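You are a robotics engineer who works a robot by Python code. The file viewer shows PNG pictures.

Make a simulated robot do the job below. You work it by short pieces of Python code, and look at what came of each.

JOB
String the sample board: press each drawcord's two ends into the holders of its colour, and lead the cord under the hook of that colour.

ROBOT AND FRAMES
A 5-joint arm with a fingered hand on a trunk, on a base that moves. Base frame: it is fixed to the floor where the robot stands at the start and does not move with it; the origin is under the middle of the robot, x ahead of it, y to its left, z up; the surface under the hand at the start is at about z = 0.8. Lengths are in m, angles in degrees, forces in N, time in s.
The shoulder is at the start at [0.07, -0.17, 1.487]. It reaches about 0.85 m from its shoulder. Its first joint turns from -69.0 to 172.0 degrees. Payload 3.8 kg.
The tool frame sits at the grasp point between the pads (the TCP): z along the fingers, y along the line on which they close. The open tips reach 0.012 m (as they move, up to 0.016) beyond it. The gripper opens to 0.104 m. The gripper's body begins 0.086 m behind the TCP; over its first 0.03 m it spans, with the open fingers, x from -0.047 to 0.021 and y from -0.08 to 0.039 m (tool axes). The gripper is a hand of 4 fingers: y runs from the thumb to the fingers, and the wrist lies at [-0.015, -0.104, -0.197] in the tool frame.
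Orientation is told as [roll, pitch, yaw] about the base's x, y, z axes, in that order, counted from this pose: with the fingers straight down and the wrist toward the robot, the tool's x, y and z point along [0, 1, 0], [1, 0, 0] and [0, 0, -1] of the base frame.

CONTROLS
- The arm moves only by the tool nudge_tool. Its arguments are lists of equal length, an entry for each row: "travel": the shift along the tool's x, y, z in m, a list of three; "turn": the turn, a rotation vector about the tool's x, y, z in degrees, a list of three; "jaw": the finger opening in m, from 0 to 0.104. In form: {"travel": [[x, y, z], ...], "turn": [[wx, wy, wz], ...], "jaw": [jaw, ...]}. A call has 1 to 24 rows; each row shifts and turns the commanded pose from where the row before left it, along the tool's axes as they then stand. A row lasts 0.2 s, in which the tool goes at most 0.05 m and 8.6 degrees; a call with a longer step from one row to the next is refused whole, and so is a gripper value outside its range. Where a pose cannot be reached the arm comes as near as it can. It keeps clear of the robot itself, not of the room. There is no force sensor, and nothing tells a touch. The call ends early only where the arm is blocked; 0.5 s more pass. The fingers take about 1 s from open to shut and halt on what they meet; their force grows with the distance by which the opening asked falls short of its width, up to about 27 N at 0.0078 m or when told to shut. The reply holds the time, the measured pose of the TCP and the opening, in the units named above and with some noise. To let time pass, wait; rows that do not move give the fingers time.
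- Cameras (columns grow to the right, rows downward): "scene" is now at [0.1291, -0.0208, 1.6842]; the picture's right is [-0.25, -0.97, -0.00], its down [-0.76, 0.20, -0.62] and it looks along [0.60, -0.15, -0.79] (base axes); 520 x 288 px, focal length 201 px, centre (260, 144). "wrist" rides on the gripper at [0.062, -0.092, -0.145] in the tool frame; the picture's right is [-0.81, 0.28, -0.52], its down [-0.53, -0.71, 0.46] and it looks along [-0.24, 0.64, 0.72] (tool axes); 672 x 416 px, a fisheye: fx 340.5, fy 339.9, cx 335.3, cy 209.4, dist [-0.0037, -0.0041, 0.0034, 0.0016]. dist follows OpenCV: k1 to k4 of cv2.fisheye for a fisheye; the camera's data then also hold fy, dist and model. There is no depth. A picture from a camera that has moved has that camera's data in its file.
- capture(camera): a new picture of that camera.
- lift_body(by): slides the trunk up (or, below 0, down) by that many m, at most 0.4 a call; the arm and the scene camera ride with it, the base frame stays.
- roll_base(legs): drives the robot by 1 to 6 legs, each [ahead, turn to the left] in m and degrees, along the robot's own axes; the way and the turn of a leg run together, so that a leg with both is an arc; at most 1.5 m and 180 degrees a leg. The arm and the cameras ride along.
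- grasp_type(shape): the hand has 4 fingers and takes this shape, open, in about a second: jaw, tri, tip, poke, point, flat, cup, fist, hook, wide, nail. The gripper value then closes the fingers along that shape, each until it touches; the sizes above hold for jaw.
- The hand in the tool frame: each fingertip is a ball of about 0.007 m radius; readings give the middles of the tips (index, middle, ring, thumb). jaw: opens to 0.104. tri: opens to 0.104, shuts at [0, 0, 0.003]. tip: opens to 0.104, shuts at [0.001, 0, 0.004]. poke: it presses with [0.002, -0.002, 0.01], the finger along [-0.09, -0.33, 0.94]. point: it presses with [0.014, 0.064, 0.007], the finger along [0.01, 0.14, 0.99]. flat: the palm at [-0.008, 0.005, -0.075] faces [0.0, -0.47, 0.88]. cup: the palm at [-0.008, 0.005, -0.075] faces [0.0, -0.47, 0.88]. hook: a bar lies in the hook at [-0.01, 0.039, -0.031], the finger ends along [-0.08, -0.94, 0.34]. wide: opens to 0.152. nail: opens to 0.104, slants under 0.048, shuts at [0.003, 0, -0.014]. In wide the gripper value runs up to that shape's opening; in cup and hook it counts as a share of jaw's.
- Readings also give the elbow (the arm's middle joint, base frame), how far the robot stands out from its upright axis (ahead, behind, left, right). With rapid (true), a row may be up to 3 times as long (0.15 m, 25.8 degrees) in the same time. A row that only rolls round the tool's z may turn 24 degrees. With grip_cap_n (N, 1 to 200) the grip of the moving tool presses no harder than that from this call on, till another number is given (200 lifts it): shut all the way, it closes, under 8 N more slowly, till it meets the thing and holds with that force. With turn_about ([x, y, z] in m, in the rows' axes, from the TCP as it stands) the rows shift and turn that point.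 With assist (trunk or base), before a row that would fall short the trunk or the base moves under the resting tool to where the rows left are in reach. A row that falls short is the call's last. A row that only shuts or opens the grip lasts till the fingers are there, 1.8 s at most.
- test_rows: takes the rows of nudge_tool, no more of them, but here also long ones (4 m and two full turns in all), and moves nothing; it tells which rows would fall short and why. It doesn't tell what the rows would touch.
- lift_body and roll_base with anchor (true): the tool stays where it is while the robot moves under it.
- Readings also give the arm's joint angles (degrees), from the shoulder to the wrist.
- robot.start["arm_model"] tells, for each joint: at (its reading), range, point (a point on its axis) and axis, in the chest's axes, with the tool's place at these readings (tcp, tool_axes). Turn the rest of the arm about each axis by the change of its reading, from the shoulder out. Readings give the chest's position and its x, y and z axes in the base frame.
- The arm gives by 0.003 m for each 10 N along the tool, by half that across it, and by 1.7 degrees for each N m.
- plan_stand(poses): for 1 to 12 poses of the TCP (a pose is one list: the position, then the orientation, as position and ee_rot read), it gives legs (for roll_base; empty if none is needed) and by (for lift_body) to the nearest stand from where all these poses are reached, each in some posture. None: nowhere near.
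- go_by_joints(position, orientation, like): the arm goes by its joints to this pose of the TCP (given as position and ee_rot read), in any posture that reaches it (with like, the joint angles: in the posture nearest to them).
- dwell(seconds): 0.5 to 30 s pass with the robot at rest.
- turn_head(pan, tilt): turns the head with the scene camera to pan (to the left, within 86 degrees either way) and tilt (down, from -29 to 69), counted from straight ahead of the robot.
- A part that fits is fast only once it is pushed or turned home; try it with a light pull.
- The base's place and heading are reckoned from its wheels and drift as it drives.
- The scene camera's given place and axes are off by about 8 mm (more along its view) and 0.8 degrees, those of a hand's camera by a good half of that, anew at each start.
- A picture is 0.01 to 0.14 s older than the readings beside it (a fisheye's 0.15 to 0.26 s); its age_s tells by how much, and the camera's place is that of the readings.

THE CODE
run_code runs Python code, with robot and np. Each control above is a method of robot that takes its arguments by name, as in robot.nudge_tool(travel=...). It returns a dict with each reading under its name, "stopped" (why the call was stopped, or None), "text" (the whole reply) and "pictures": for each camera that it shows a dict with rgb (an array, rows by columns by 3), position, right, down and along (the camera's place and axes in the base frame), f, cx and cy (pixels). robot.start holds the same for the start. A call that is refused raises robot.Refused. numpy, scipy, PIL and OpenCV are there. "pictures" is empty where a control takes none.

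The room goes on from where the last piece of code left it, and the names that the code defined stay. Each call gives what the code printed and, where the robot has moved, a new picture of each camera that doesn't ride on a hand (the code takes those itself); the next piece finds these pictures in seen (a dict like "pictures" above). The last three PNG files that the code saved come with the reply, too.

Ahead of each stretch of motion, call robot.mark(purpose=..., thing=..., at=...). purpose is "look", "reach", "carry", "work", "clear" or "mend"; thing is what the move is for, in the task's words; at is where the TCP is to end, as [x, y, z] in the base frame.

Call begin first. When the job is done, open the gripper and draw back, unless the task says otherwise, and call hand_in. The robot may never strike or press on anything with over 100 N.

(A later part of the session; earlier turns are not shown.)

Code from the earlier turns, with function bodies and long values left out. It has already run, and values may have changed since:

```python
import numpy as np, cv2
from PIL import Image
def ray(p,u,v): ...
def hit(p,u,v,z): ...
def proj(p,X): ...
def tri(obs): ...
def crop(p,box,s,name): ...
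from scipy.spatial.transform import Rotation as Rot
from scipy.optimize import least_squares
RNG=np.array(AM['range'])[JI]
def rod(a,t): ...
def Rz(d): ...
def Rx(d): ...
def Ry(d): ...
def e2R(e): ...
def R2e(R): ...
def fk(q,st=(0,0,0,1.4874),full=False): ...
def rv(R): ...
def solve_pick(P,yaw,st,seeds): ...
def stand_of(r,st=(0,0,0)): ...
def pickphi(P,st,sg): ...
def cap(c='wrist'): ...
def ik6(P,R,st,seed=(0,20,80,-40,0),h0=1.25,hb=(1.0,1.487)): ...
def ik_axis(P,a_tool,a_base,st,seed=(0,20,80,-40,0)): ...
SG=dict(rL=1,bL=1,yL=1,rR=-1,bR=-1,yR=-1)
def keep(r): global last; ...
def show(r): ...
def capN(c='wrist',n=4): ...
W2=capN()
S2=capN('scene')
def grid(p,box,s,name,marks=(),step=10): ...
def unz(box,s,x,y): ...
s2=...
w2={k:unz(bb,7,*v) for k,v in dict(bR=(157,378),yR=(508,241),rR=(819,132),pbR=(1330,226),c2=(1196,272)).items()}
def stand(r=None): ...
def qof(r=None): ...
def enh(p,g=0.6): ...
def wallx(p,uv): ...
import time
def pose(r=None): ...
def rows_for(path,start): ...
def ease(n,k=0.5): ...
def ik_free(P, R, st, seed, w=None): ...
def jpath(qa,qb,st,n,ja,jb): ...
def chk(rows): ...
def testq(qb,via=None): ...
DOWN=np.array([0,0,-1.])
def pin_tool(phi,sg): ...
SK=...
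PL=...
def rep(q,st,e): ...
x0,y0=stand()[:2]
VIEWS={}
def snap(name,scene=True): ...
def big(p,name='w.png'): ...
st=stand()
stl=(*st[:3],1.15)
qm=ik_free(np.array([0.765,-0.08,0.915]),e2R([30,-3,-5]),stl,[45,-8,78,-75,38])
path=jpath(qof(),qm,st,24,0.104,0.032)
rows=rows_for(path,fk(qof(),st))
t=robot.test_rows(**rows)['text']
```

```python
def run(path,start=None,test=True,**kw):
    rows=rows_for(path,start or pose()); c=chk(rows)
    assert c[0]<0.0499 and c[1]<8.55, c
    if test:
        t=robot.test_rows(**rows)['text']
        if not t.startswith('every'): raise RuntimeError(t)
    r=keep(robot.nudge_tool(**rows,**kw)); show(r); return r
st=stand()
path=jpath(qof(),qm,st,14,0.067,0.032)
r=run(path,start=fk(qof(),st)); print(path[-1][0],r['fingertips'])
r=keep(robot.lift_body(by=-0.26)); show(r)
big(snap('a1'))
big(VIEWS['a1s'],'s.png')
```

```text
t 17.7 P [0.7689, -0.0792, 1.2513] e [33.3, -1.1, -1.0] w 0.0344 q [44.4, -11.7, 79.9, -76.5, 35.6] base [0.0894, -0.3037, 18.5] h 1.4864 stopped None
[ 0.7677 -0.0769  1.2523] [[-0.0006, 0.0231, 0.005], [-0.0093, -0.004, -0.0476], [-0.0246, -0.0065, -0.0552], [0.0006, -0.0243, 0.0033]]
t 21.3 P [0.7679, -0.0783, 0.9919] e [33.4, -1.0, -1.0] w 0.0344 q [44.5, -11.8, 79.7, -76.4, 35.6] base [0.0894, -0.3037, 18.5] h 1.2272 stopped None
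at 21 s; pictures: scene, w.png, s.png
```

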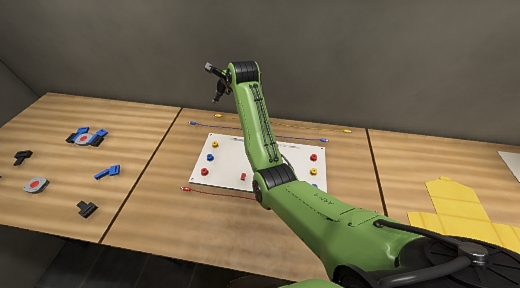

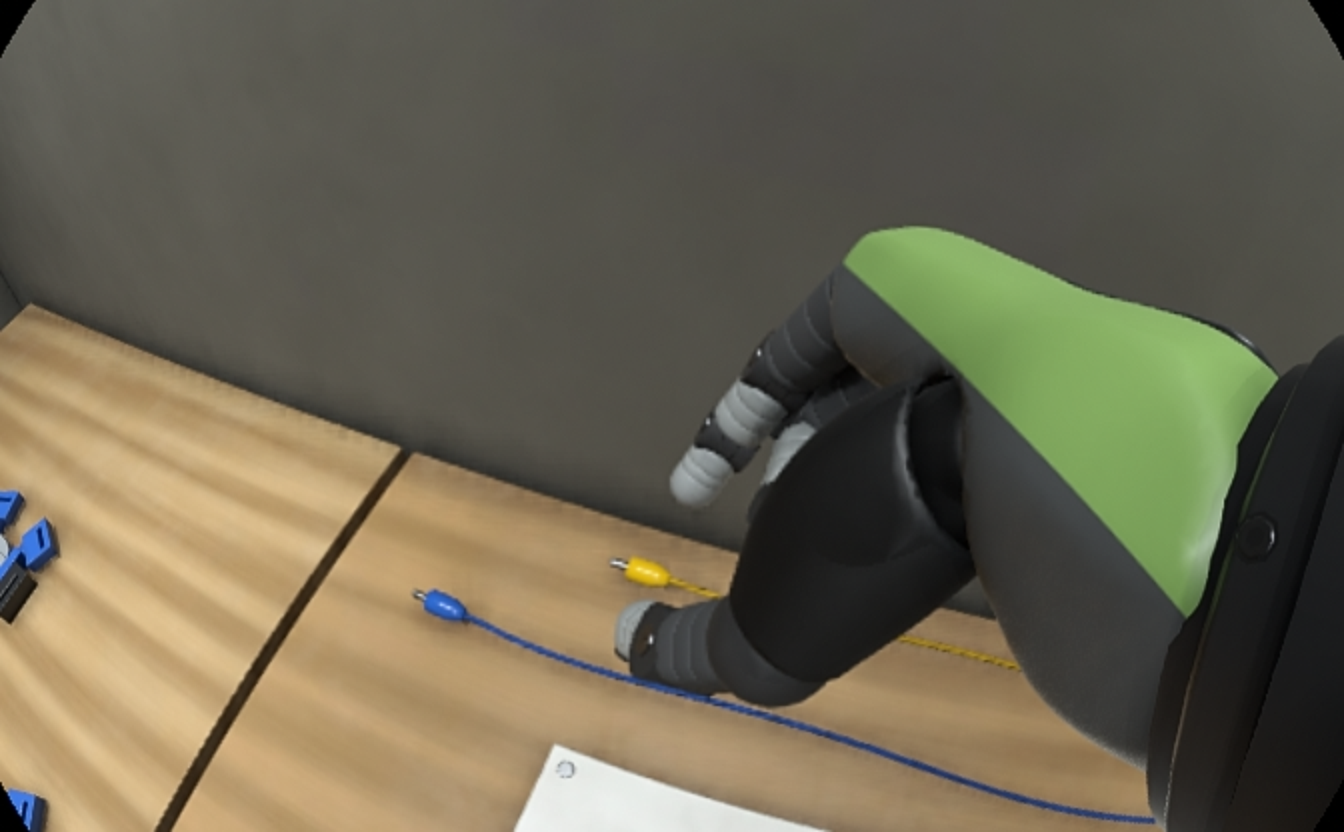

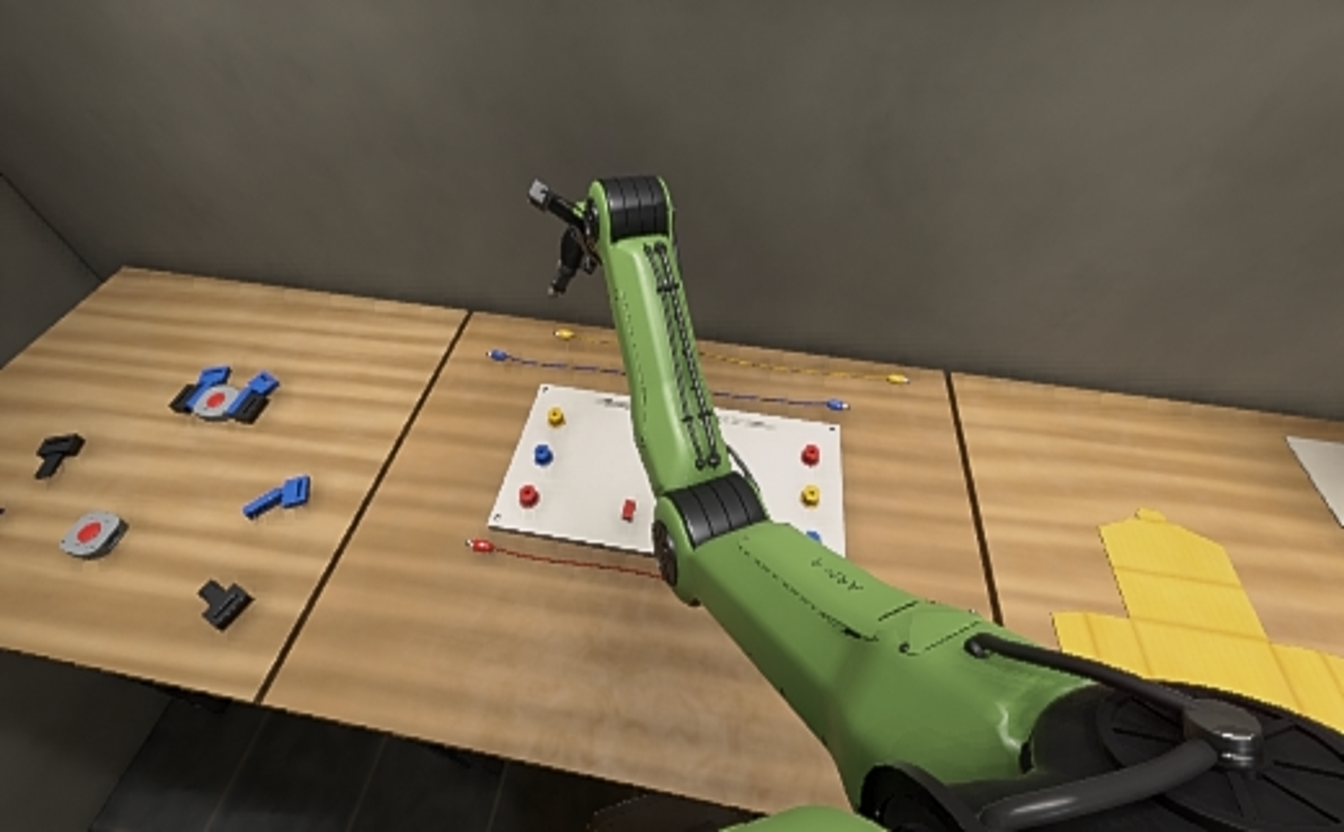

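```python
r=keep(robot.lift_body(by=-0.075)); show(r)
p=snap('a2'); big(p)
grid(VIEWS['a1'],(190,260,360,400),8,'a.png'); grid(p,(130,200,360,360),6,'b.png')
```

```text
t 22.8 P [0.7676, -0.0783, 0.9184] e [33.3, -0.9, -1.1] w 0.0344 q [44.3, -11.8, 79.8, -76.2, 35.6] base [0.0894, -0.3037, 18.5] h 1.1533 stopped None
at 23 s; pictures: scene, w.png, a.png, b.png
```

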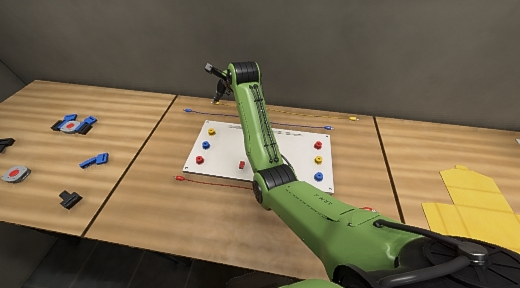

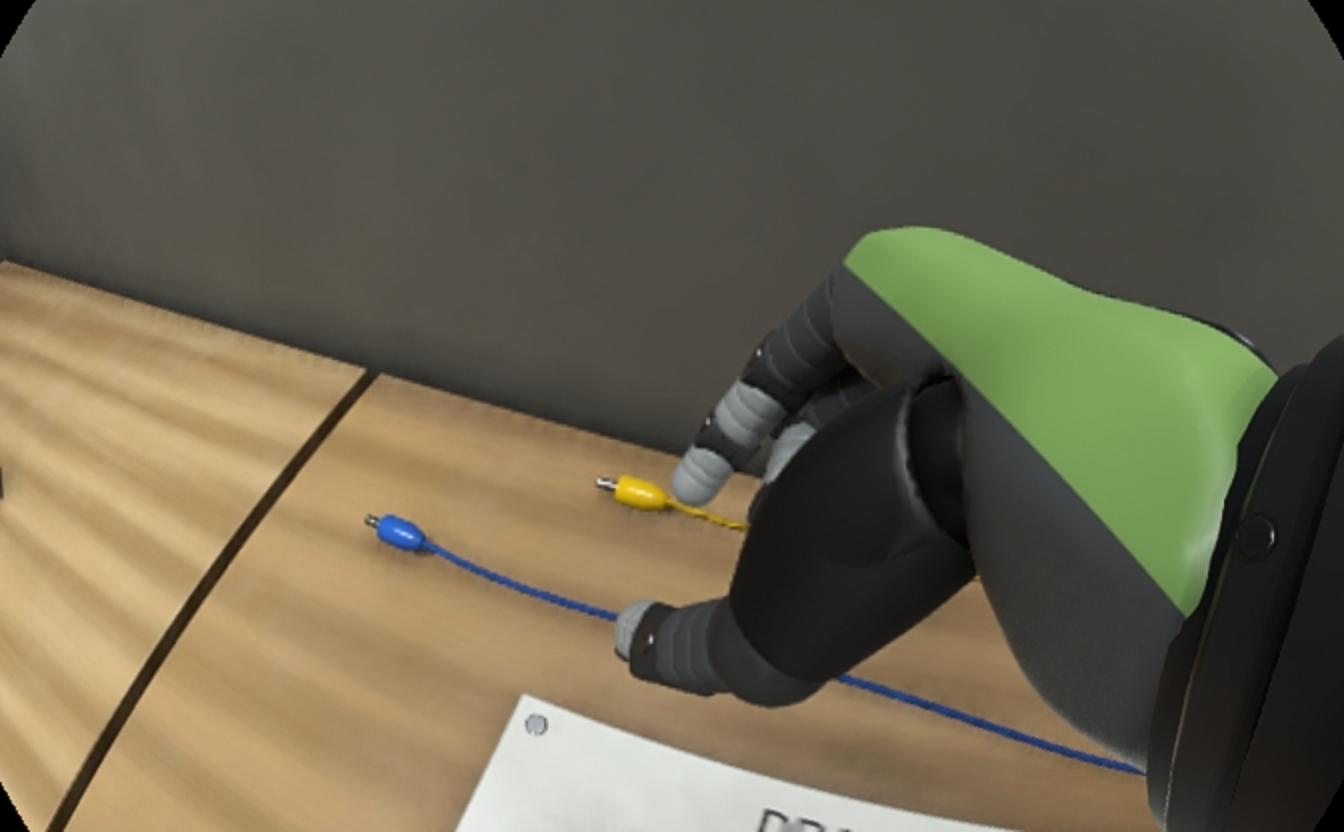

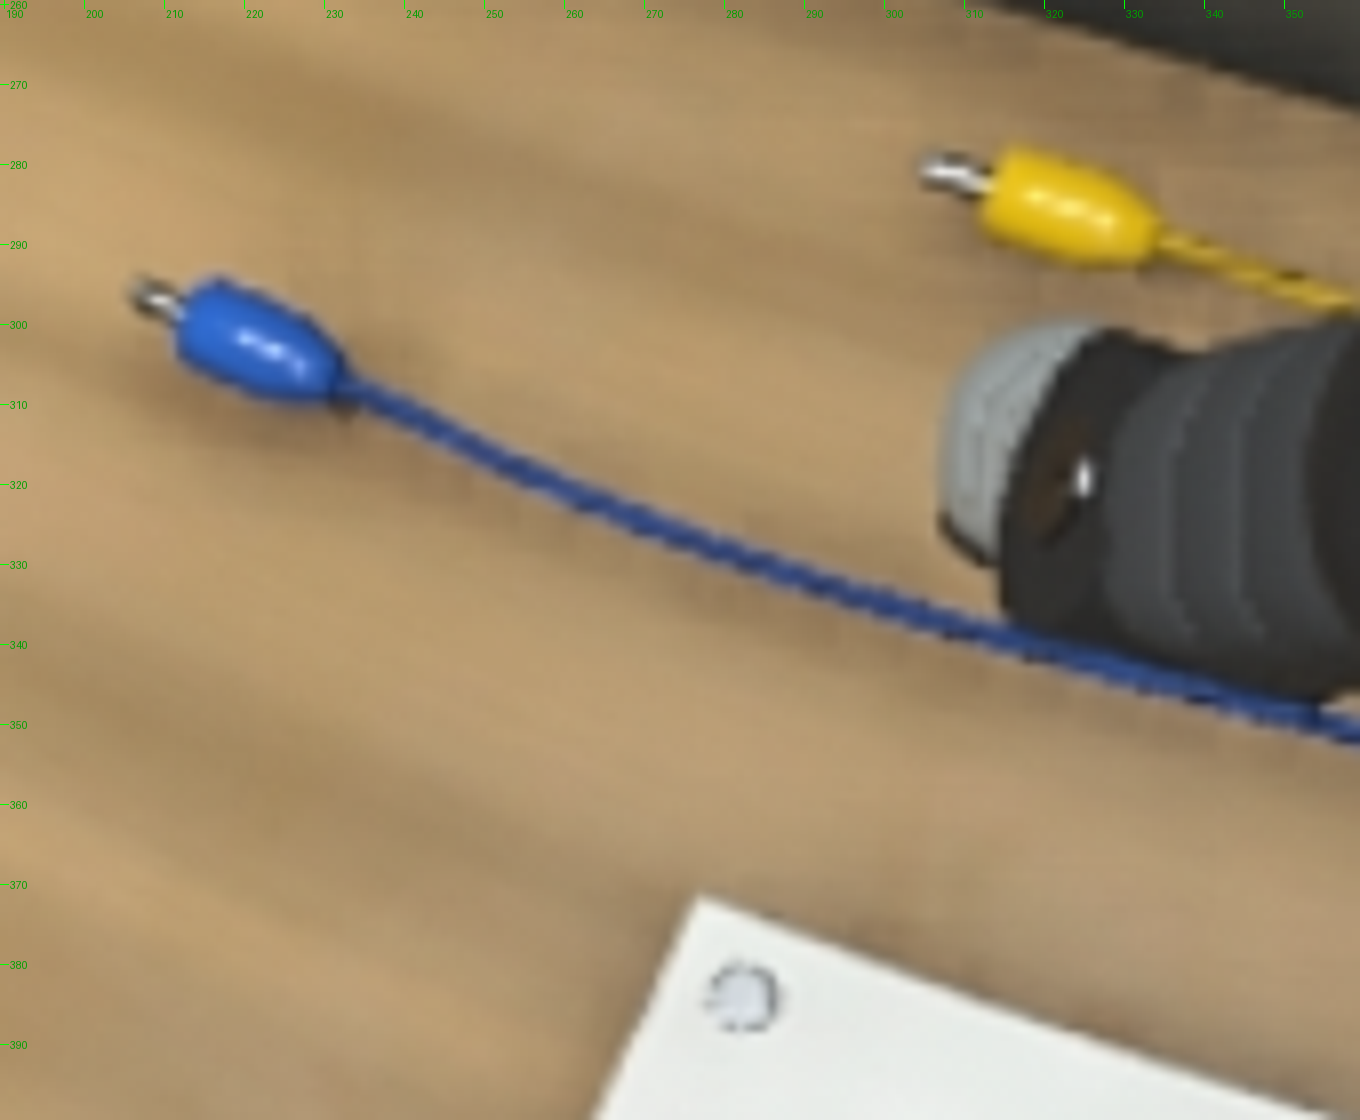

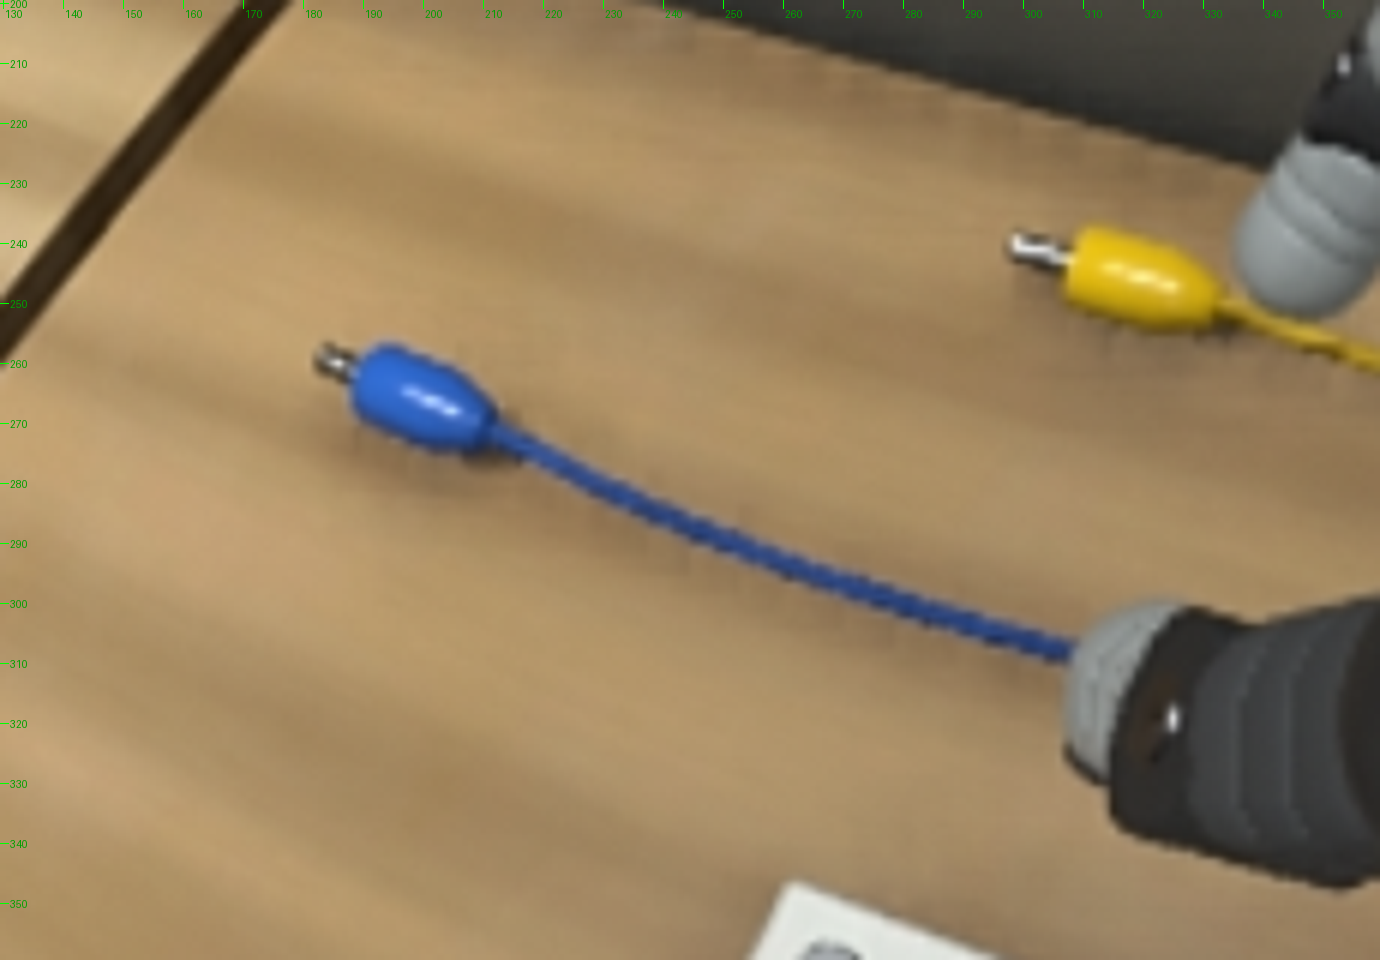

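```python
grid(VIEWS['a0'],(220,280,380,416),8,'a.png'); grid(VIEWS['a2s'],(165,95,385,200),6,'b.png')
def blob(p,u,v,col,r=18):
    im=p['rgb'].astype(float); u0,v0=int(round(u)),int(round(v))
    x0,y0=max(u0-r,0),max(v0-r,0); s=im[y0:v0+r+1,x0:u0+r+1]; R,G,B=s[...,0],s[...,1],s[...,2]
    return s,x0,y0
def cmask(rgb,col):
    h=cv2.cvtColor(rgb,cv2.COLOR_RGB2HSV).astype(int); H,S,V=h[...,0],h[...,1],h[...,2]
    if col=='y': return (H>=20)&(H<=35)&(S>160)
    if col=='b': return (H>=100)&(H<=125)&(S>100)&(V>40)
    if col=='r': return ((H<=8)|(H>=170))&(S>120)&(V>40)
def plugc(p,u,v,col,k=7):
    m=cmask(p['rgb'],col).astype(np.uint8); m=cv2.morphologyEx(m,cv2.MORPH_CLOSE,cv2.getStructuringElement(cv2.MORPH_ELLIPSE,(5,5)))
    m=cv2.morphologyEx(m,cv2.MORPH_OPEN,cv2.getStructuringElement(cv2.MORPH_ELLIPSE,(k,k)))
    n,l,s,c=cv2.connectedComponentsWithStats(m); i=1+np.argmin(np.linalg.norm(c[1:]-[u,v],axis=1)); return tuple(c[i]),s[i,4]
def hole(p,u,v,r=4):
    g=p['rgb'].astype(float).max(2)
    for _ in range(3):
        u0,v0=int(round(u)),int(round(v)); s=g[v0-r-1:v0+r+2,u0-r-1:u0+r+2]; yy,xx=np.mgrid[-r-1:r+2,-r-1:r+2]
        rr=np.hypot(xx+u0-u,yy+v0-v); bg=np.percentile(s[rr<=r+1],80); w=np.clip((bg-s)/(bg-s[rr<=r].min())-0.2,0,0.5)*(rr<=r)
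        u,v=u0+(w*xx).sum()/w.sum(),v0+(w*yy).sum()/w.sum()
    return (u,v)
for n,u,v,c in [('a1',323,285,'y'),('a2',319,246,'y'),('a1',222,302,'b'),('a2',199,266,'b'),('a0',261,334,'b'),('a0',350,296,'y'),('w2',280,111,'b'),('w2',351,149,'y'),('w2',112,293,'r')]: print(n,c,plugc(VIEWS[n],u,v,c))
for k in('bR','yR','rR'): print(w2[k],hole(W2,*w2[k]))
```

```text
a1 y ((np.float64(323.3560606060606), np.float64(286.1780303030303)), np.int32(264))
a2 y ((np.float64(320.0486486486486), np.float64(246.87027027027028)), np.int32(370))
a1 b ((np.float64(221.74019607843138), np.float64(302.7401960784314)), np.int32(204))
a2 b ((np.float64(200.0565371024735), np.float64(266.41342756183747)), np.int32(283))
a0 b ((np.float64(260.9003436426117), np.float64(333.91752577319585)), np.int32(291))
a0 y ((np.float64(349.068), np.float64(295.512)), np.int32(250))
w2 b ((np.float64(279.35849056603774), np.float64(111.48113207547169)), np.int32(106))
w2 y ((np.float64(159.7663551401869), np.float64(125.17757009345794)), np.int32(107))
w2 r ((np.float64(110.8740157480315), np.float64(292.76377952755905)), np.int32(381))
(111.92857142857143, 133.5) (np.float64(112.01358904109588), np.float64(133.5521095890411))
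(162.07142857142856, 113.92857142857143) (np.float64(161.99309153713298), np.float64(114.19689119170984))
(206.5, 98.35714285714286) (np.float64(206.5359856479527), np.float64(98.77522161249472))
at 23 s; pictures: a.png, b.png
```

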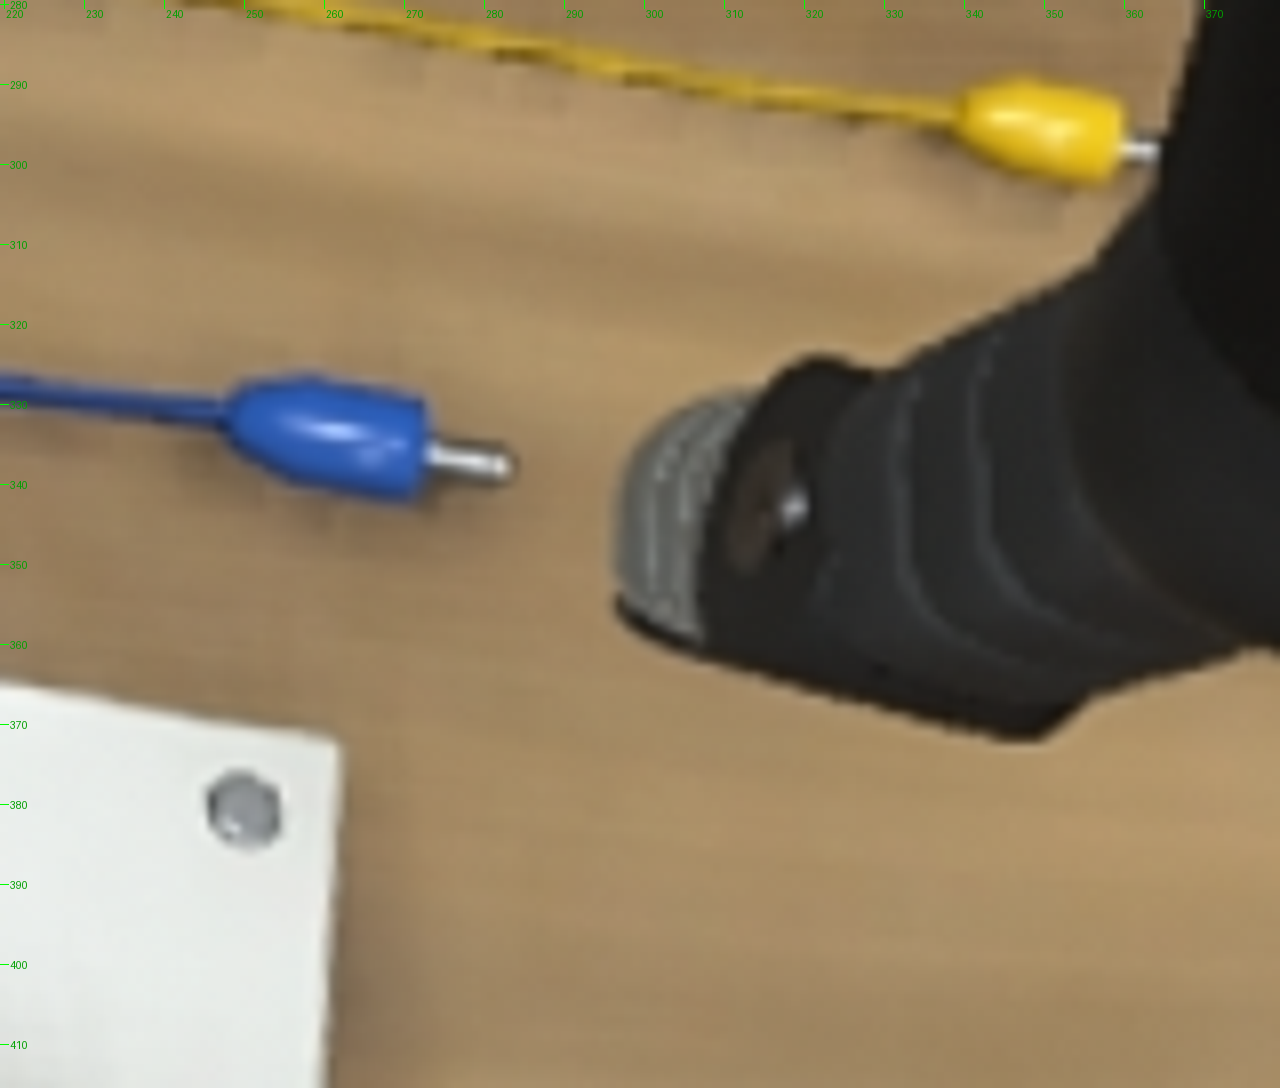

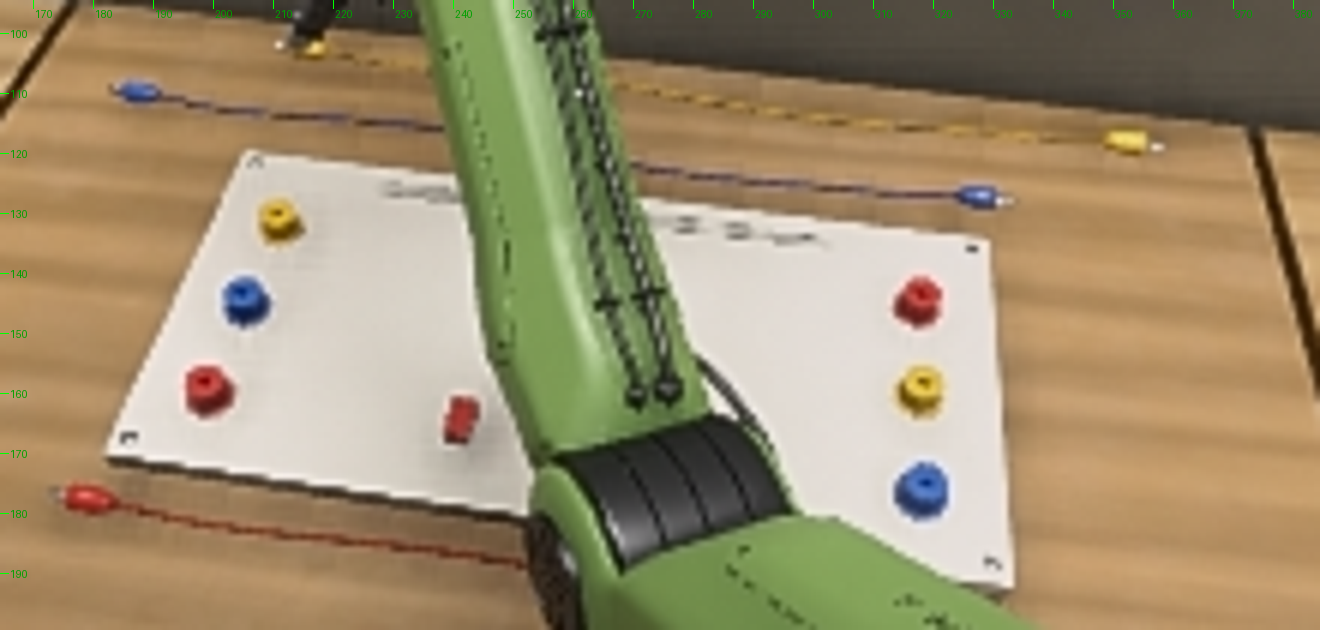

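```python
OBS=[]   # view, point, u, v, sigma
TOBS=[]  # view, tool point, u, v, sigma
FR={}    # view -> frame id
def add(view,d,sig=0.5,fr='A'):
    FR[view]=fr
    for k,(u,v) in d.items():
        OBS[:]=[o for o in OBS if not(o[0]==view and o[1]==k)]; OBS.append((view,k,float(u),float(v),sig))
add('w2s',{k:v for k,v in s2.items()},0.5)
w2b=dict(w2); w2b.update(bR=(112,133.55),yR=(162,114.2),rR=(206.5,98.8),pbR=(279.4,111.5),prR=(111.2,293.2),s2=unz((90,80,300,160),7,1126,243)); w2b.pop('c3')
add('w2',w2b,0.5)
b=(165,95,385,200)
add('a2s',{k:unz(b,6,*v) for k,v in dict(yL=(277,209),bL=(242,290),rL=(205,381),rR=(922,290),yR=(924,381),bR=(926,482),pbL=(138,93),prL=(88,498),pyR=(1127,142),pbR=(979,196),c1=(246,150),c2=(990,240),c3=(1015,587),c4=(104,455),hr=(462,412)).items()},0.5)
b=(220,280,380,416)
add('a0',dict(pbR=(260.9,333.9),pyR=(349.1,295.5),c2=unz(b,8,342,742),s2=unz(b,8,244,809)),0.4)
b=(190,260,360,400)
add('a1',dict(pyL=(323.3,285.7),pbL=(221.7,302.5),c1=unz(b,8,697,891),s1=unz(b,8,742,997)),0.4)
b=(130,200,360,360)
add('a2',dict(pyL=(320,246.3),pbL=(199.8,266.2),c1=unz(b,6,789,878),s1=(267.8,361.8)),0.4)
TOBS.append(('a2',np.array([0,0.0236,0.0042]),*unz(b,6,1303,246),1.2))
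TOBS.append(('a2',np.array([0.0003,-0.024,0.0033]),321.5,314.5,2.0))
TOBS.append(('w2',np.array([0.0002,0.0576,0.0028]),361.5,196,1.5))
GROUPS=dict(zp=['pyL','pbL','prL','pyR','pbR','prR'],zb=['c1','c2','c3','c4'],zs=['yL','bL','rL','yR','bR','rR'],zh=['hy','hb','hr'],zw=['s1','s2','s3','s4'])
CAL=dict(w=np.zeros(6),s=np.zeros(6)); PTS={}; FRS={'A':np.zeros(3)}; VN={}
def corr(p,c=None,fo=None,vn=None):
    if c is None: c=CAL['w' if p.get('model')=='fisheye' else 's']
    q=dict(p); R=np.c_[p['right'],p['down'],p['along']]; o=np.array(p['position'])+R@c[3:]; R=R@Rot.from_rotvec(c[:3]).as_matrix()
    if vn is not None: o=o+vn[3:]; R=Rot.from_rotvec(vn[:3]).as_matrix()@R
    if fo is not None:
        B=rod([0,0,1],fo[2]); C=np.array([0.6,-0.25,0]); o=B@(o-C)+C+[fo[0],fo[1],0]; R=B@R
    q['position']=o; q['right'],q['down'],q['along']=R.T; return q
def w2f(X,fr):
    fo=FRS[fr]; B=rod([0,0,1],fo[2]); C=np.array([0.6,-0.25,0]); return B.T@(np.array(X)-C-[fo[0],fo[1],0])+C
def BA(verbose=True):
    views=sorted({o[0] for o in OBS}); names=sorted({o[1] for o in OBS}); frs=sorted(set(FR[v] for v in views)-{'A'})
    for n in names:
        if n not in PTS:
            o=[o for o in OBS if o[1]==n][0]; PTS[n]=hit(VIEWS[o[0]],o[2],o[3],0.83)
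    gs=list(GROUPS)
    x0=np.r_[CAL['w'],CAL['s'],np.concatenate([PTS[n] for n in names]),np.concatenate([VN.get(v,np.zeros(6)) for v in views]),np.ravel([FRS.get(f,np.zeros(3)) for f in frs]),[np.mean([PTS[n][2] for n in GROUPS[g] if n in PTS] or [0.83]) for g in gs]]
    def unpack(x):
        i=12; P={n:x[i+3*j:i+3*j+3] for j,n in enumerate(names)}; i+=3*len(names)
        V={v:x[i+6*j:i+6*j+6] for j,v in enumerate(views)}; i+=6*len(views)
        F={f:x[i+3*j:i+3*j+3] for j,f in enumerate(frs)}; F['A']=np.zeros(3); i+=3*len(frs)
        return x[:6],x[6:12],P,V,F,dict(zip(gs,x[i:]))
    def f(x,det=False):
        cw,cs,P,V,F,Z=unpack(x)
        C={v:corr(VIEWS[v],cw if VIEWS[v].get('model')=='fisheye' else cs,F[FR[v]],V[v]) for v in views}
        r=[(proj(C[v],P[n])-[u,w])/s for v,n,u,w,s in OBS]
        for v,X,u,w,s in TOBS:
            p=VIEWS[v]; r.append((proj(corr(p,cw),p['P']+p['R']@X)-[u,w])/s)
        if det: return r
        r+=[cw[:3]/0.008,cw[3:]/0.004,cs[:3]/0.014,cs[3:]/0.008]
        for v in views: r+=[V[v][:3]/0.0015,V[v][3:]/0.0005]
        for fr in frs: r.append(F[fr]/[0.03,0.03,0.05])
        for g in gs:
            r.append([(P[n][2]-Z[g])/0.0003 for n in GROUPS[g] if n in P]+[(Z[g]-0.83)/0.1])
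        return np.concatenate(r)
    sol=least_squares(f,x0,x_scale=0.001,loss='soft_l1',f_scale=2,max_nfev=25)
    cw,cs,P,V,F,Z=unpack(sol.x); CAL['w']=cw; CAL['s']=cs; PTS.update(P); VN.update(V); FRS.update(F)
    sd=np.sqrt(np.diag(np.linalg.inv(sol.jac.T@sol.jac)))
    print('cost',round(sol.cost,1),'n',len(OBS),'w rot deg',np.degrees(cw[:3]),'t mm',cw[3:]*1e3,'sd',np.degrees(sd[:3]),sd[3:6]*1e3); print('s',np.degrees(cs[:3]),cs[3:]*1e3,'Z',{k:round(v,4) for k,v in Z.items()},sd[-len(gs):],'F',F)
    rr=f(sol.x,True)
    for o,r in zip(OBS+TOBS,rr):
        if np.abs(r).max()>2: print('  big',o[0],o[1],r*o[4])
    if verbose:
        for n in names: print(n,P[n])
    return Z
Z=BA()
```

```text
cost 13.5 n 57 w rot deg [-0.7202 -0.1687 -0.0336] t mm [-0.4659 -1.8713  8.5978] sd [0.299  0.2609 0.2361] [0.9998 1.2182 2.6954]
s [ 0.6665  0.0569 -0.1774] [ -7.8228   2.3517 -10.1177] Z {'zp': np.float64(0.8064), 'zb': np.float64(0.8126), 'zs': np.float64(0.8285), 'zh': np.float64(0.8327), 'zw': np.float64(0.8137)} [0.0029 0.0028 0.0029 0.0038 0.0029] F {'A': array([0., 0., 0.])}
bL [ 0.6227 -0.0548  0.8285]
bR [ 0.5287 -0.4276  0.8285]
c1 [ 0.7487 -0.0207  0.8126]
c2 [ 0.7118 -0.4884  0.8126]
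c3 [ 0.4827 -0.4702  0.8126]
c4 [ 0.5197 -0.0032  0.8126]
hb [ 0.6044 -0.2547  0.8326]
hr [ 0.5483 -0.1898  0.8327]
hy [ 0.6683 -0.2302  0.8326]
pbL [0.805  0.0683 0.8064]
pbR [ 0.754  -0.4888  0.8064]
prL [ 0.4971 -0.0002  0.8064]
prR [ 0.44   -0.5573  0.8064]
pyL [ 0.8592 -0.0361  0.8064]
pyR [ 0.8118 -0.5924  0.8064]
rL [ 0.5598 -0.0504  0.8285]
rR [ 0.653  -0.4383  0.8285]
s1 [ 0.7374 -0.0307  0.8137]
s2 [ 0.7024 -0.4768  0.8137]
yL [ 0.6852 -0.0603  0.8285]
yR [ 0.5909 -0.4331  0.8285]
at 23 s; pictures: none, as the robot has not moved
```

```python
def V(n): return corr(VIEWS[n],None,None,VN.get(n))   # in the view's own odometry frame
b=(130,200,360,360); c=V('a2'); zp=Z['zp']
tip=hit(c,*unz(b,6,1008,243),zp); fr_=hit(c,*unz(b,6,1068,260),zp); rear=hit(c,*unz(b,6,1222,302),zp)
print(tip,fr_,rear,np.linalg.norm(tip-rear),np.degrees(np.arctan2(*(tip-rear)[[1,0]])))
tipb=hit(c,*unz(b,6,317,355),zp); rearb=hit(c,*unz(b,6,492,428),zp); print(tipb,rearb,np.degrees(np.arctan2(*(tipb-rearb)[[1,0]])))
for uv in [(250,202),(320,221.5),(190,187)]: print('edge',hit(c,*uv,0.8))
b=(220,280,380,416); c=V('a0')
a=[hit(c,*unz(b,8,*uv),zp) for uv in [(224,412),(305,430),(424,452),(518,467)]]; print(a,[np.linalg.norm(x-a[0]) for x in a], np.linalg.norm(hit(c,*unz(b,8,417,502),zp)-hit(c,*unz(b,8,428,400),zp)))
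for h in (1.153,1.12,1.09):
    st=(*stand()[:3],h)
    for yaw in (-5,-10):
        q,e=ik_axis(PTS['pyL']+[0,0,0.004],np.array([0,1,0.]),Rz(yaw)@[1,0,0.],st); print(h,yaw,rep(q,st,e))
```

```text
[ 0.8607 -0.0129  0.8064] [ 0.86   -0.0234  0.8064] [ 0.8583 -0.0492  0.8064] 0.03636558847498153 86.17591487861165
[0.8071 0.091  0.8064] [0.8039 0.0542 0.8064] 85.09870399369888
edge [0.9013 0.0583 0.8   ]
edge [ 0.894  -0.0254  0.8   ]
edge [0.9057 0.1448 0.8   ]
[array([ 0.7556, -0.4753,  0.8064]), array([ 0.7543, -0.4854,  0.8064]), array([ 0.753 , -0.5005,  0.8064]), array([ 0.7521, -0.5125,  0.8064])] [np.float64(0.0), np.float64(0.010223142270218063), np.float64(0.02531366775496974), np.float64(0.037368571350693866)] 0.014334254872086333
1.153 -5 q[ 67 -10  12 -28  44] e[35 -1 -6] elbow[ 0.49 -0.29  1.05] wrist z 0.96 ERR 0.052
1.153 -10 q[ 66  -9  11 -24  50] e[ 41   0 -10] elbow[ 0.49 -0.29  1.04] wrist z 0.95 ERR 0.017
1.12 -5 q[ 70 -10  12 -33  43] e[34  0 -5] elbow[ 0.5  -0.28  1.03] wrist z 0.97 ERR 0.016
1.12 -10 q[ 61 -10  27 -36  49] e[ 41   0 -10] elbow[ 0.48 -0.29  0.99] wrist z 0.95 
1.09 -5 q[ 68 -10  22 -42  43] e[34  0 -5] elbow[ 0.49 -0.28  0.99] wrist z 0.97 
1.09 -10 q[ 60 -10  35 -43  49] e[ 41   0 -10] elbow[ 0.48 -0.29  0.95] wrist z 0.95
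at 23 s; pictures: none, as the robot has not moved
```

```python
PIN=np.array([0.0003,0,0.004])   # middle between the two fingertips, tool frame
def model_off():
    # offset between readings and my arm model at the present posture
    p,R=fk(qof(),stand()); P,Rr=pose(); return P-p,Rr@R.T
def ik_pick(X,yaw,st,seed,pitch=0):
    y=Rz(yaw)@Ry(pitch)@np.array([1,0,0.])
    def f(x):
        p,Rr=fk(x,st); return np.r_[(p+Rr@PIN-X)*5,Rr[:,1]-y]
    r=least_squares(f,seed,bounds=(RNG[:,0],RNG[:,1]),x_scale=50); assert r.cost<1e-8,r.cost
    return r.x
def line(Pb,Rb,n,jb=None,start=None,ja=None,k=0.5,j2min=-11.5):
    # straight TCP path, orientation kept reachable for the 5 joints
    st=stand(); Pa,Ra=start or pose(); q=qof(); out=[]
    ja=JAW if ja is None else ja; jb=ja if jb is None else jb
    d=rv(Rb@Ra.T)
    for s in ease(n,k):
        P=Pa+(Pb-Pa)*s; R=Rot.from_rotvec(d*s).as_matrix()@Ra
        q=ik_free(P,R,st,q); Rq=fk(q,st)[1]
        out.append((P,Rq if s<1 else Rb,ja+(jb-ja)*s))
    return out
JAW=0.032
r=keep(robot.lift_body(by=-0.055)); show(r)
st=stand(); print(model_off()[0])
G=np.array([0.8593,-0.0345,0.8075])
q=ik_pick(G+[-0.004,-0.004,0.024],-6,st,[60,-10,35,-43,45]); print(rep(q,st,0))
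Pb,Rb=fk(q,st)
path=line(Pb,Rb,7,0.028); r=run(path); JAW=0.028; print(Pb,R2e(Rb),r['fingertips'])
p=snap('a3'); big(p); grid(p,(250,190,410,340),7,'b.png')
```

```text
t 24.0 P [0.7684, -0.0791, 0.8628] e [33.4, -1.1, -1.1] w 0.0344 q [44.5, -11.8, 80.0, -76.6, 35.6] base [0.0894, -0.3037, 18.5] h 1.0967 stopped None
[ 0.0017 -0.0012 -0.0005]
q[ 63 -10  36 -50  44] e[35  0 -6] elbow[ 0.49 -0.29  0.97] wrist z 0.99 
t 25.9 P [0.8539, -0.0405, 0.8327] e [35.1, -0.1, -5.6] w 0.0264 q [62.7, -9.9, 36.3, -50.3, 43.4] base [0.0894, -0.3037, 18.5] h 1.0966 stopped None
[ 0.855  -0.041   0.8346] [35.0238 -0.     -6.    ] [[0.0004, 0.0209, 0.0044], [-0.0093, -0.004, -0.0476], [-0.0246, -0.0065, -0.0552], [0.0008, -0.023, 0.0028]]
at 26 s; pictures: scene, w.png, b.png
```

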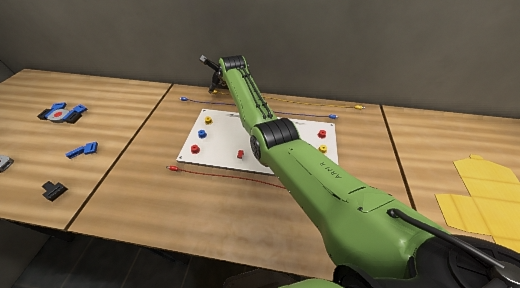

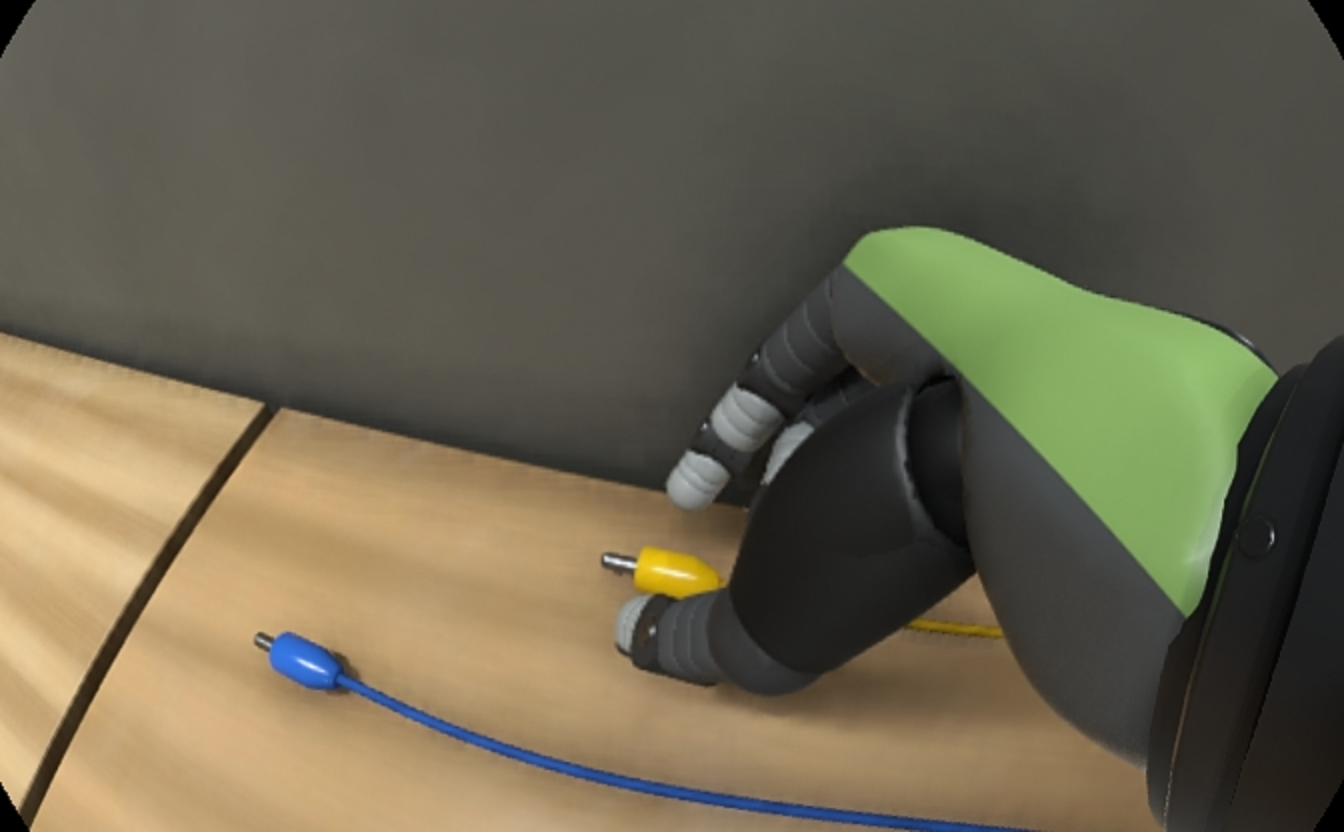

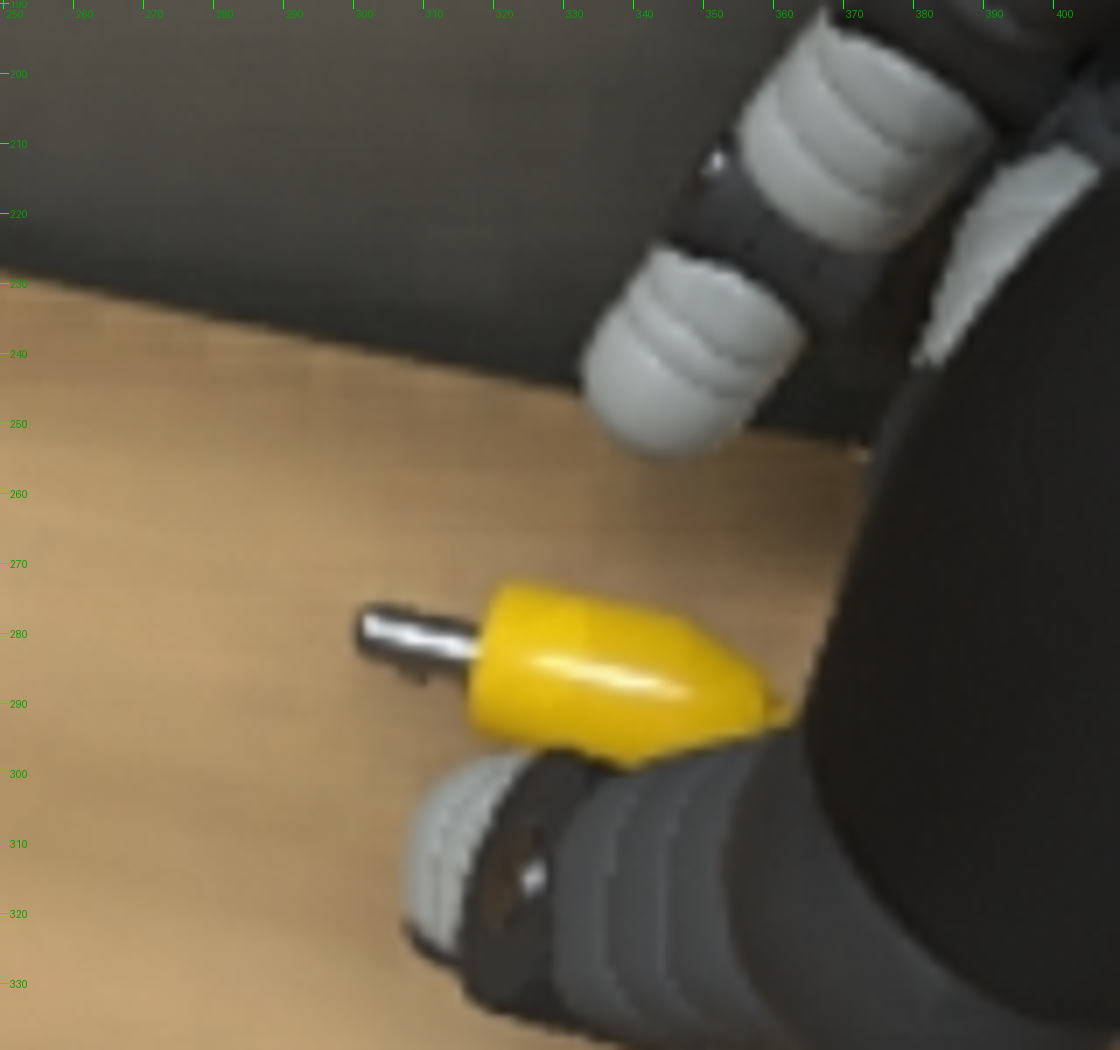

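```python
b=(250,190,410,340)
print(plugc(p,151,330,'b',9),plugc(p,337,286,'y',9))
add('a3',dict(pbL=plugc(p,151,330,'b',9)[0],pyL=(336.8,285.8),tyL=unz(b,7,380,633)),0.4)
add('a2',dict(tyL=unz((130,200,360,360),6,1022,246)),0.4); add('a1',dict(tyL=unz((190,260,360,400),8,936,170)),0.4)
TOBS.append(('a3',np.array([0.0003,0.0215,0.004]),*unz(b,7,664,378),1.0))
Z=BA(False); print(PTS['pyL'],PTS['tyL'],PTS['pbL'])
c=V('a3'); zp=Z['zp']
a=[hit(c,*unz(b,7,*uv),zp) for uv in [(357,630),(490,655),(655,685),(765,708)]]; print(a,[np.linalg.norm(x-a[0]) for x in a],np.degrees(np.arctan2(*(a[0]-a[3])[[1,0]])))
print('diam',np.linalg.norm(PTS['pyL']-c['position'])*np.hypot(665-640,612-766)/7/340.5)
P,R=pose(); print(P+R@PIN)
```

```text
((np.float64(152.66570188133142), np.float64(331.0506512301013)), np.int32(691)) ((np.float64(336.40095465393796), np.float64(286.5369928400955)), np.int32(838))
cost 21.7 n 62 w rot deg [-0.4593  0.1753  0.0214] t mm [-2.1145 -0.199  10.5272] sd [0.2029 0.2009 0.2146] [0.7953 0.8515 2.5236]
s [ 0.7457  0.0923 -0.1577] [-7.9109  3.2149 -7.52  ] Z {'zp': np.float64(0.8042), 'zb': np.float64(0.8103), 'zs': np.float64(0.826), 'zh': np.float64(0.8303), 'zw': np.float64(0.8113)} [0.0023 0.0024 0.0026 0.0034 0.0025] F {'A': array([0., 0., 0.])}
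[ 0.8622 -0.0366  0.8042] [ 0.8612 -0.0172  0.8078] [0.808  0.0678 0.8042]
[array([ 0.8632, -0.0142,  0.8042]), array([ 0.8626, -0.0261,  0.8042]), array([ 0.8619, -0.0404,  0.8042]), array([ 0.861 , -0.0499,  0.8042])] [np.float64(0.0), np.float64(0.011863631151300045), np.float64(0.026221369291010172), np.float64(0.035706996091264445)] 86.57534567980684
diam 0.013261884576771231
[ 0.8542 -0.038   0.8296]
at 26 s; pictures: none, as the robot has not moved
```

```python
st=stand()
q=ik_pick(np.array([0.8618,-0.0365,0.8045]),-4.5,st,qof()); print(rep(q,st,0))
Pb,Rb=fk(q,st)
r=run(line(Pb,Rb,5,k=0.8)); print(Pb,R2e(Rb),r['fingertips'])
p=snap('a4'); grid(p,(250,190,410,340),7,'b.png')
```

```text
Traceback (most recent call last):
  File "code25", line 3, in <module>
    q=ik_pick(np.array([0.8618,-0.0365,0.8045]),-4.5,st,qof()); print(rep(q,st,0))
  File "code23", line 10, in ik_pick
    r=least_squares(f,seed,bounds=(RNG[:,0],RNG[:,1]),x_scale=50); assert r.cost<1e-8,r.cost
                                                                          ^^^^^^^^^^^
AssertionError: 2.0869254839354564e-05
at 26 s; pictures: none, as the robot has not moved
```

```python
for yaw in (-6,-7,-8,-9,-10):
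  for pitch in (0,-2):
    try:
        q=ik_pick(np.array([0.8618,-0.0365,0.8045]),yaw,st,qof(),pitch); print(yaw,pitch,rep(q,st,0))
    except AssertionError as e: print(yaw,pitch,'no')
```

```text
-6 0 q[ 68  -9  20 -40  44] e[34  0 -6] elbow[ 0.5  -0.28  1.  ] wrist z 0.96 
-6 -2 q[ 64  -9  28 -41  43] e[36 -2 -6] elbow[ 0.49 -0.29  0.98] wrist z 0.96 
-7 0 q[ 66  -9  24 -41  45] e[36  0 -7] elbow[ 0.49 -0.29  0.99] wrist z 0.96 
-7 -2 q[ 62  -9  30 -41  44] e[37 -2 -7] elbow[ 0.48 -0.29  0.97] wrist z 0.95 
-8 0 q[ 64  -9  27 -41  46] e[37  0 -8] elbow[ 0.49 -0.29  0.98] wrist z 0.96 
-8 -2 q[ 61  -9  32 -41  46] e[39 -2 -8] elbow[ 0.48 -0.29  0.96] wrist z 0.95 
-9 0 q[ 62  -9  30 -42  48] e[39  0 -9] elbow[ 0.48 -0.29  0.97] wrist z 0.95 
-9 -2 q[ 60 -10  34 -41  47] e[40 -2 -9] elbow[ 0.48 -0.29  0.95] wrist z 0.94 
-10 0 q[ 61  -9  32 -41  49] e[ 40   0 -10] elbow[ 0.48 -0.29  0.96] wrist z 0.95 
-10 -2 q[ 58 -10  36 -40  48] e[ 42  -2 -10] elbow[ 0.48 -0.29  0.95] wrist z 0.94
at 26 s; pictures: none, as the robot has not moved
```

```python
q=ik_pick(np.array([0.8618,-0.0365,0.8045]),-6.5,st,qof(),-0.5); print(rep(q,st,0))
Pb,Rb=fk(q,st)
r=run(line(Pb,Rb,5,k=0.8)); print(Pb,R2e(Rb),r['fingertips'])
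p=snap('a4'); grid(p,(250,190,410,340),7,'b.png')
```

```text
q[ 66  -9  24 -41  44] e[35 -1 -7] elbow[ 0.49 -0.29  0.99] wrist z 0.96 
t 27.5 P [0.8617, -0.0404, 0.8152] e [35.6, -2.7, -6.4] w 0.0211 q [65.7, -9.1, 24.1, -38.8, 43.5] base [0.0891, -0.3038, 18.6] h 1.0962 stopped None
[ 0.8615 -0.039   0.8076] [35.3228 -0.5    -6.5   ] [[0.0007, 0.0142, 0.003], [-0.0099, -0.0046, -0.0486], [-0.0246, -0.0065, -0.0552], [-0.0006, -0.0218, 0.0028]]
at 32 s; pictures: scene, b.png
```

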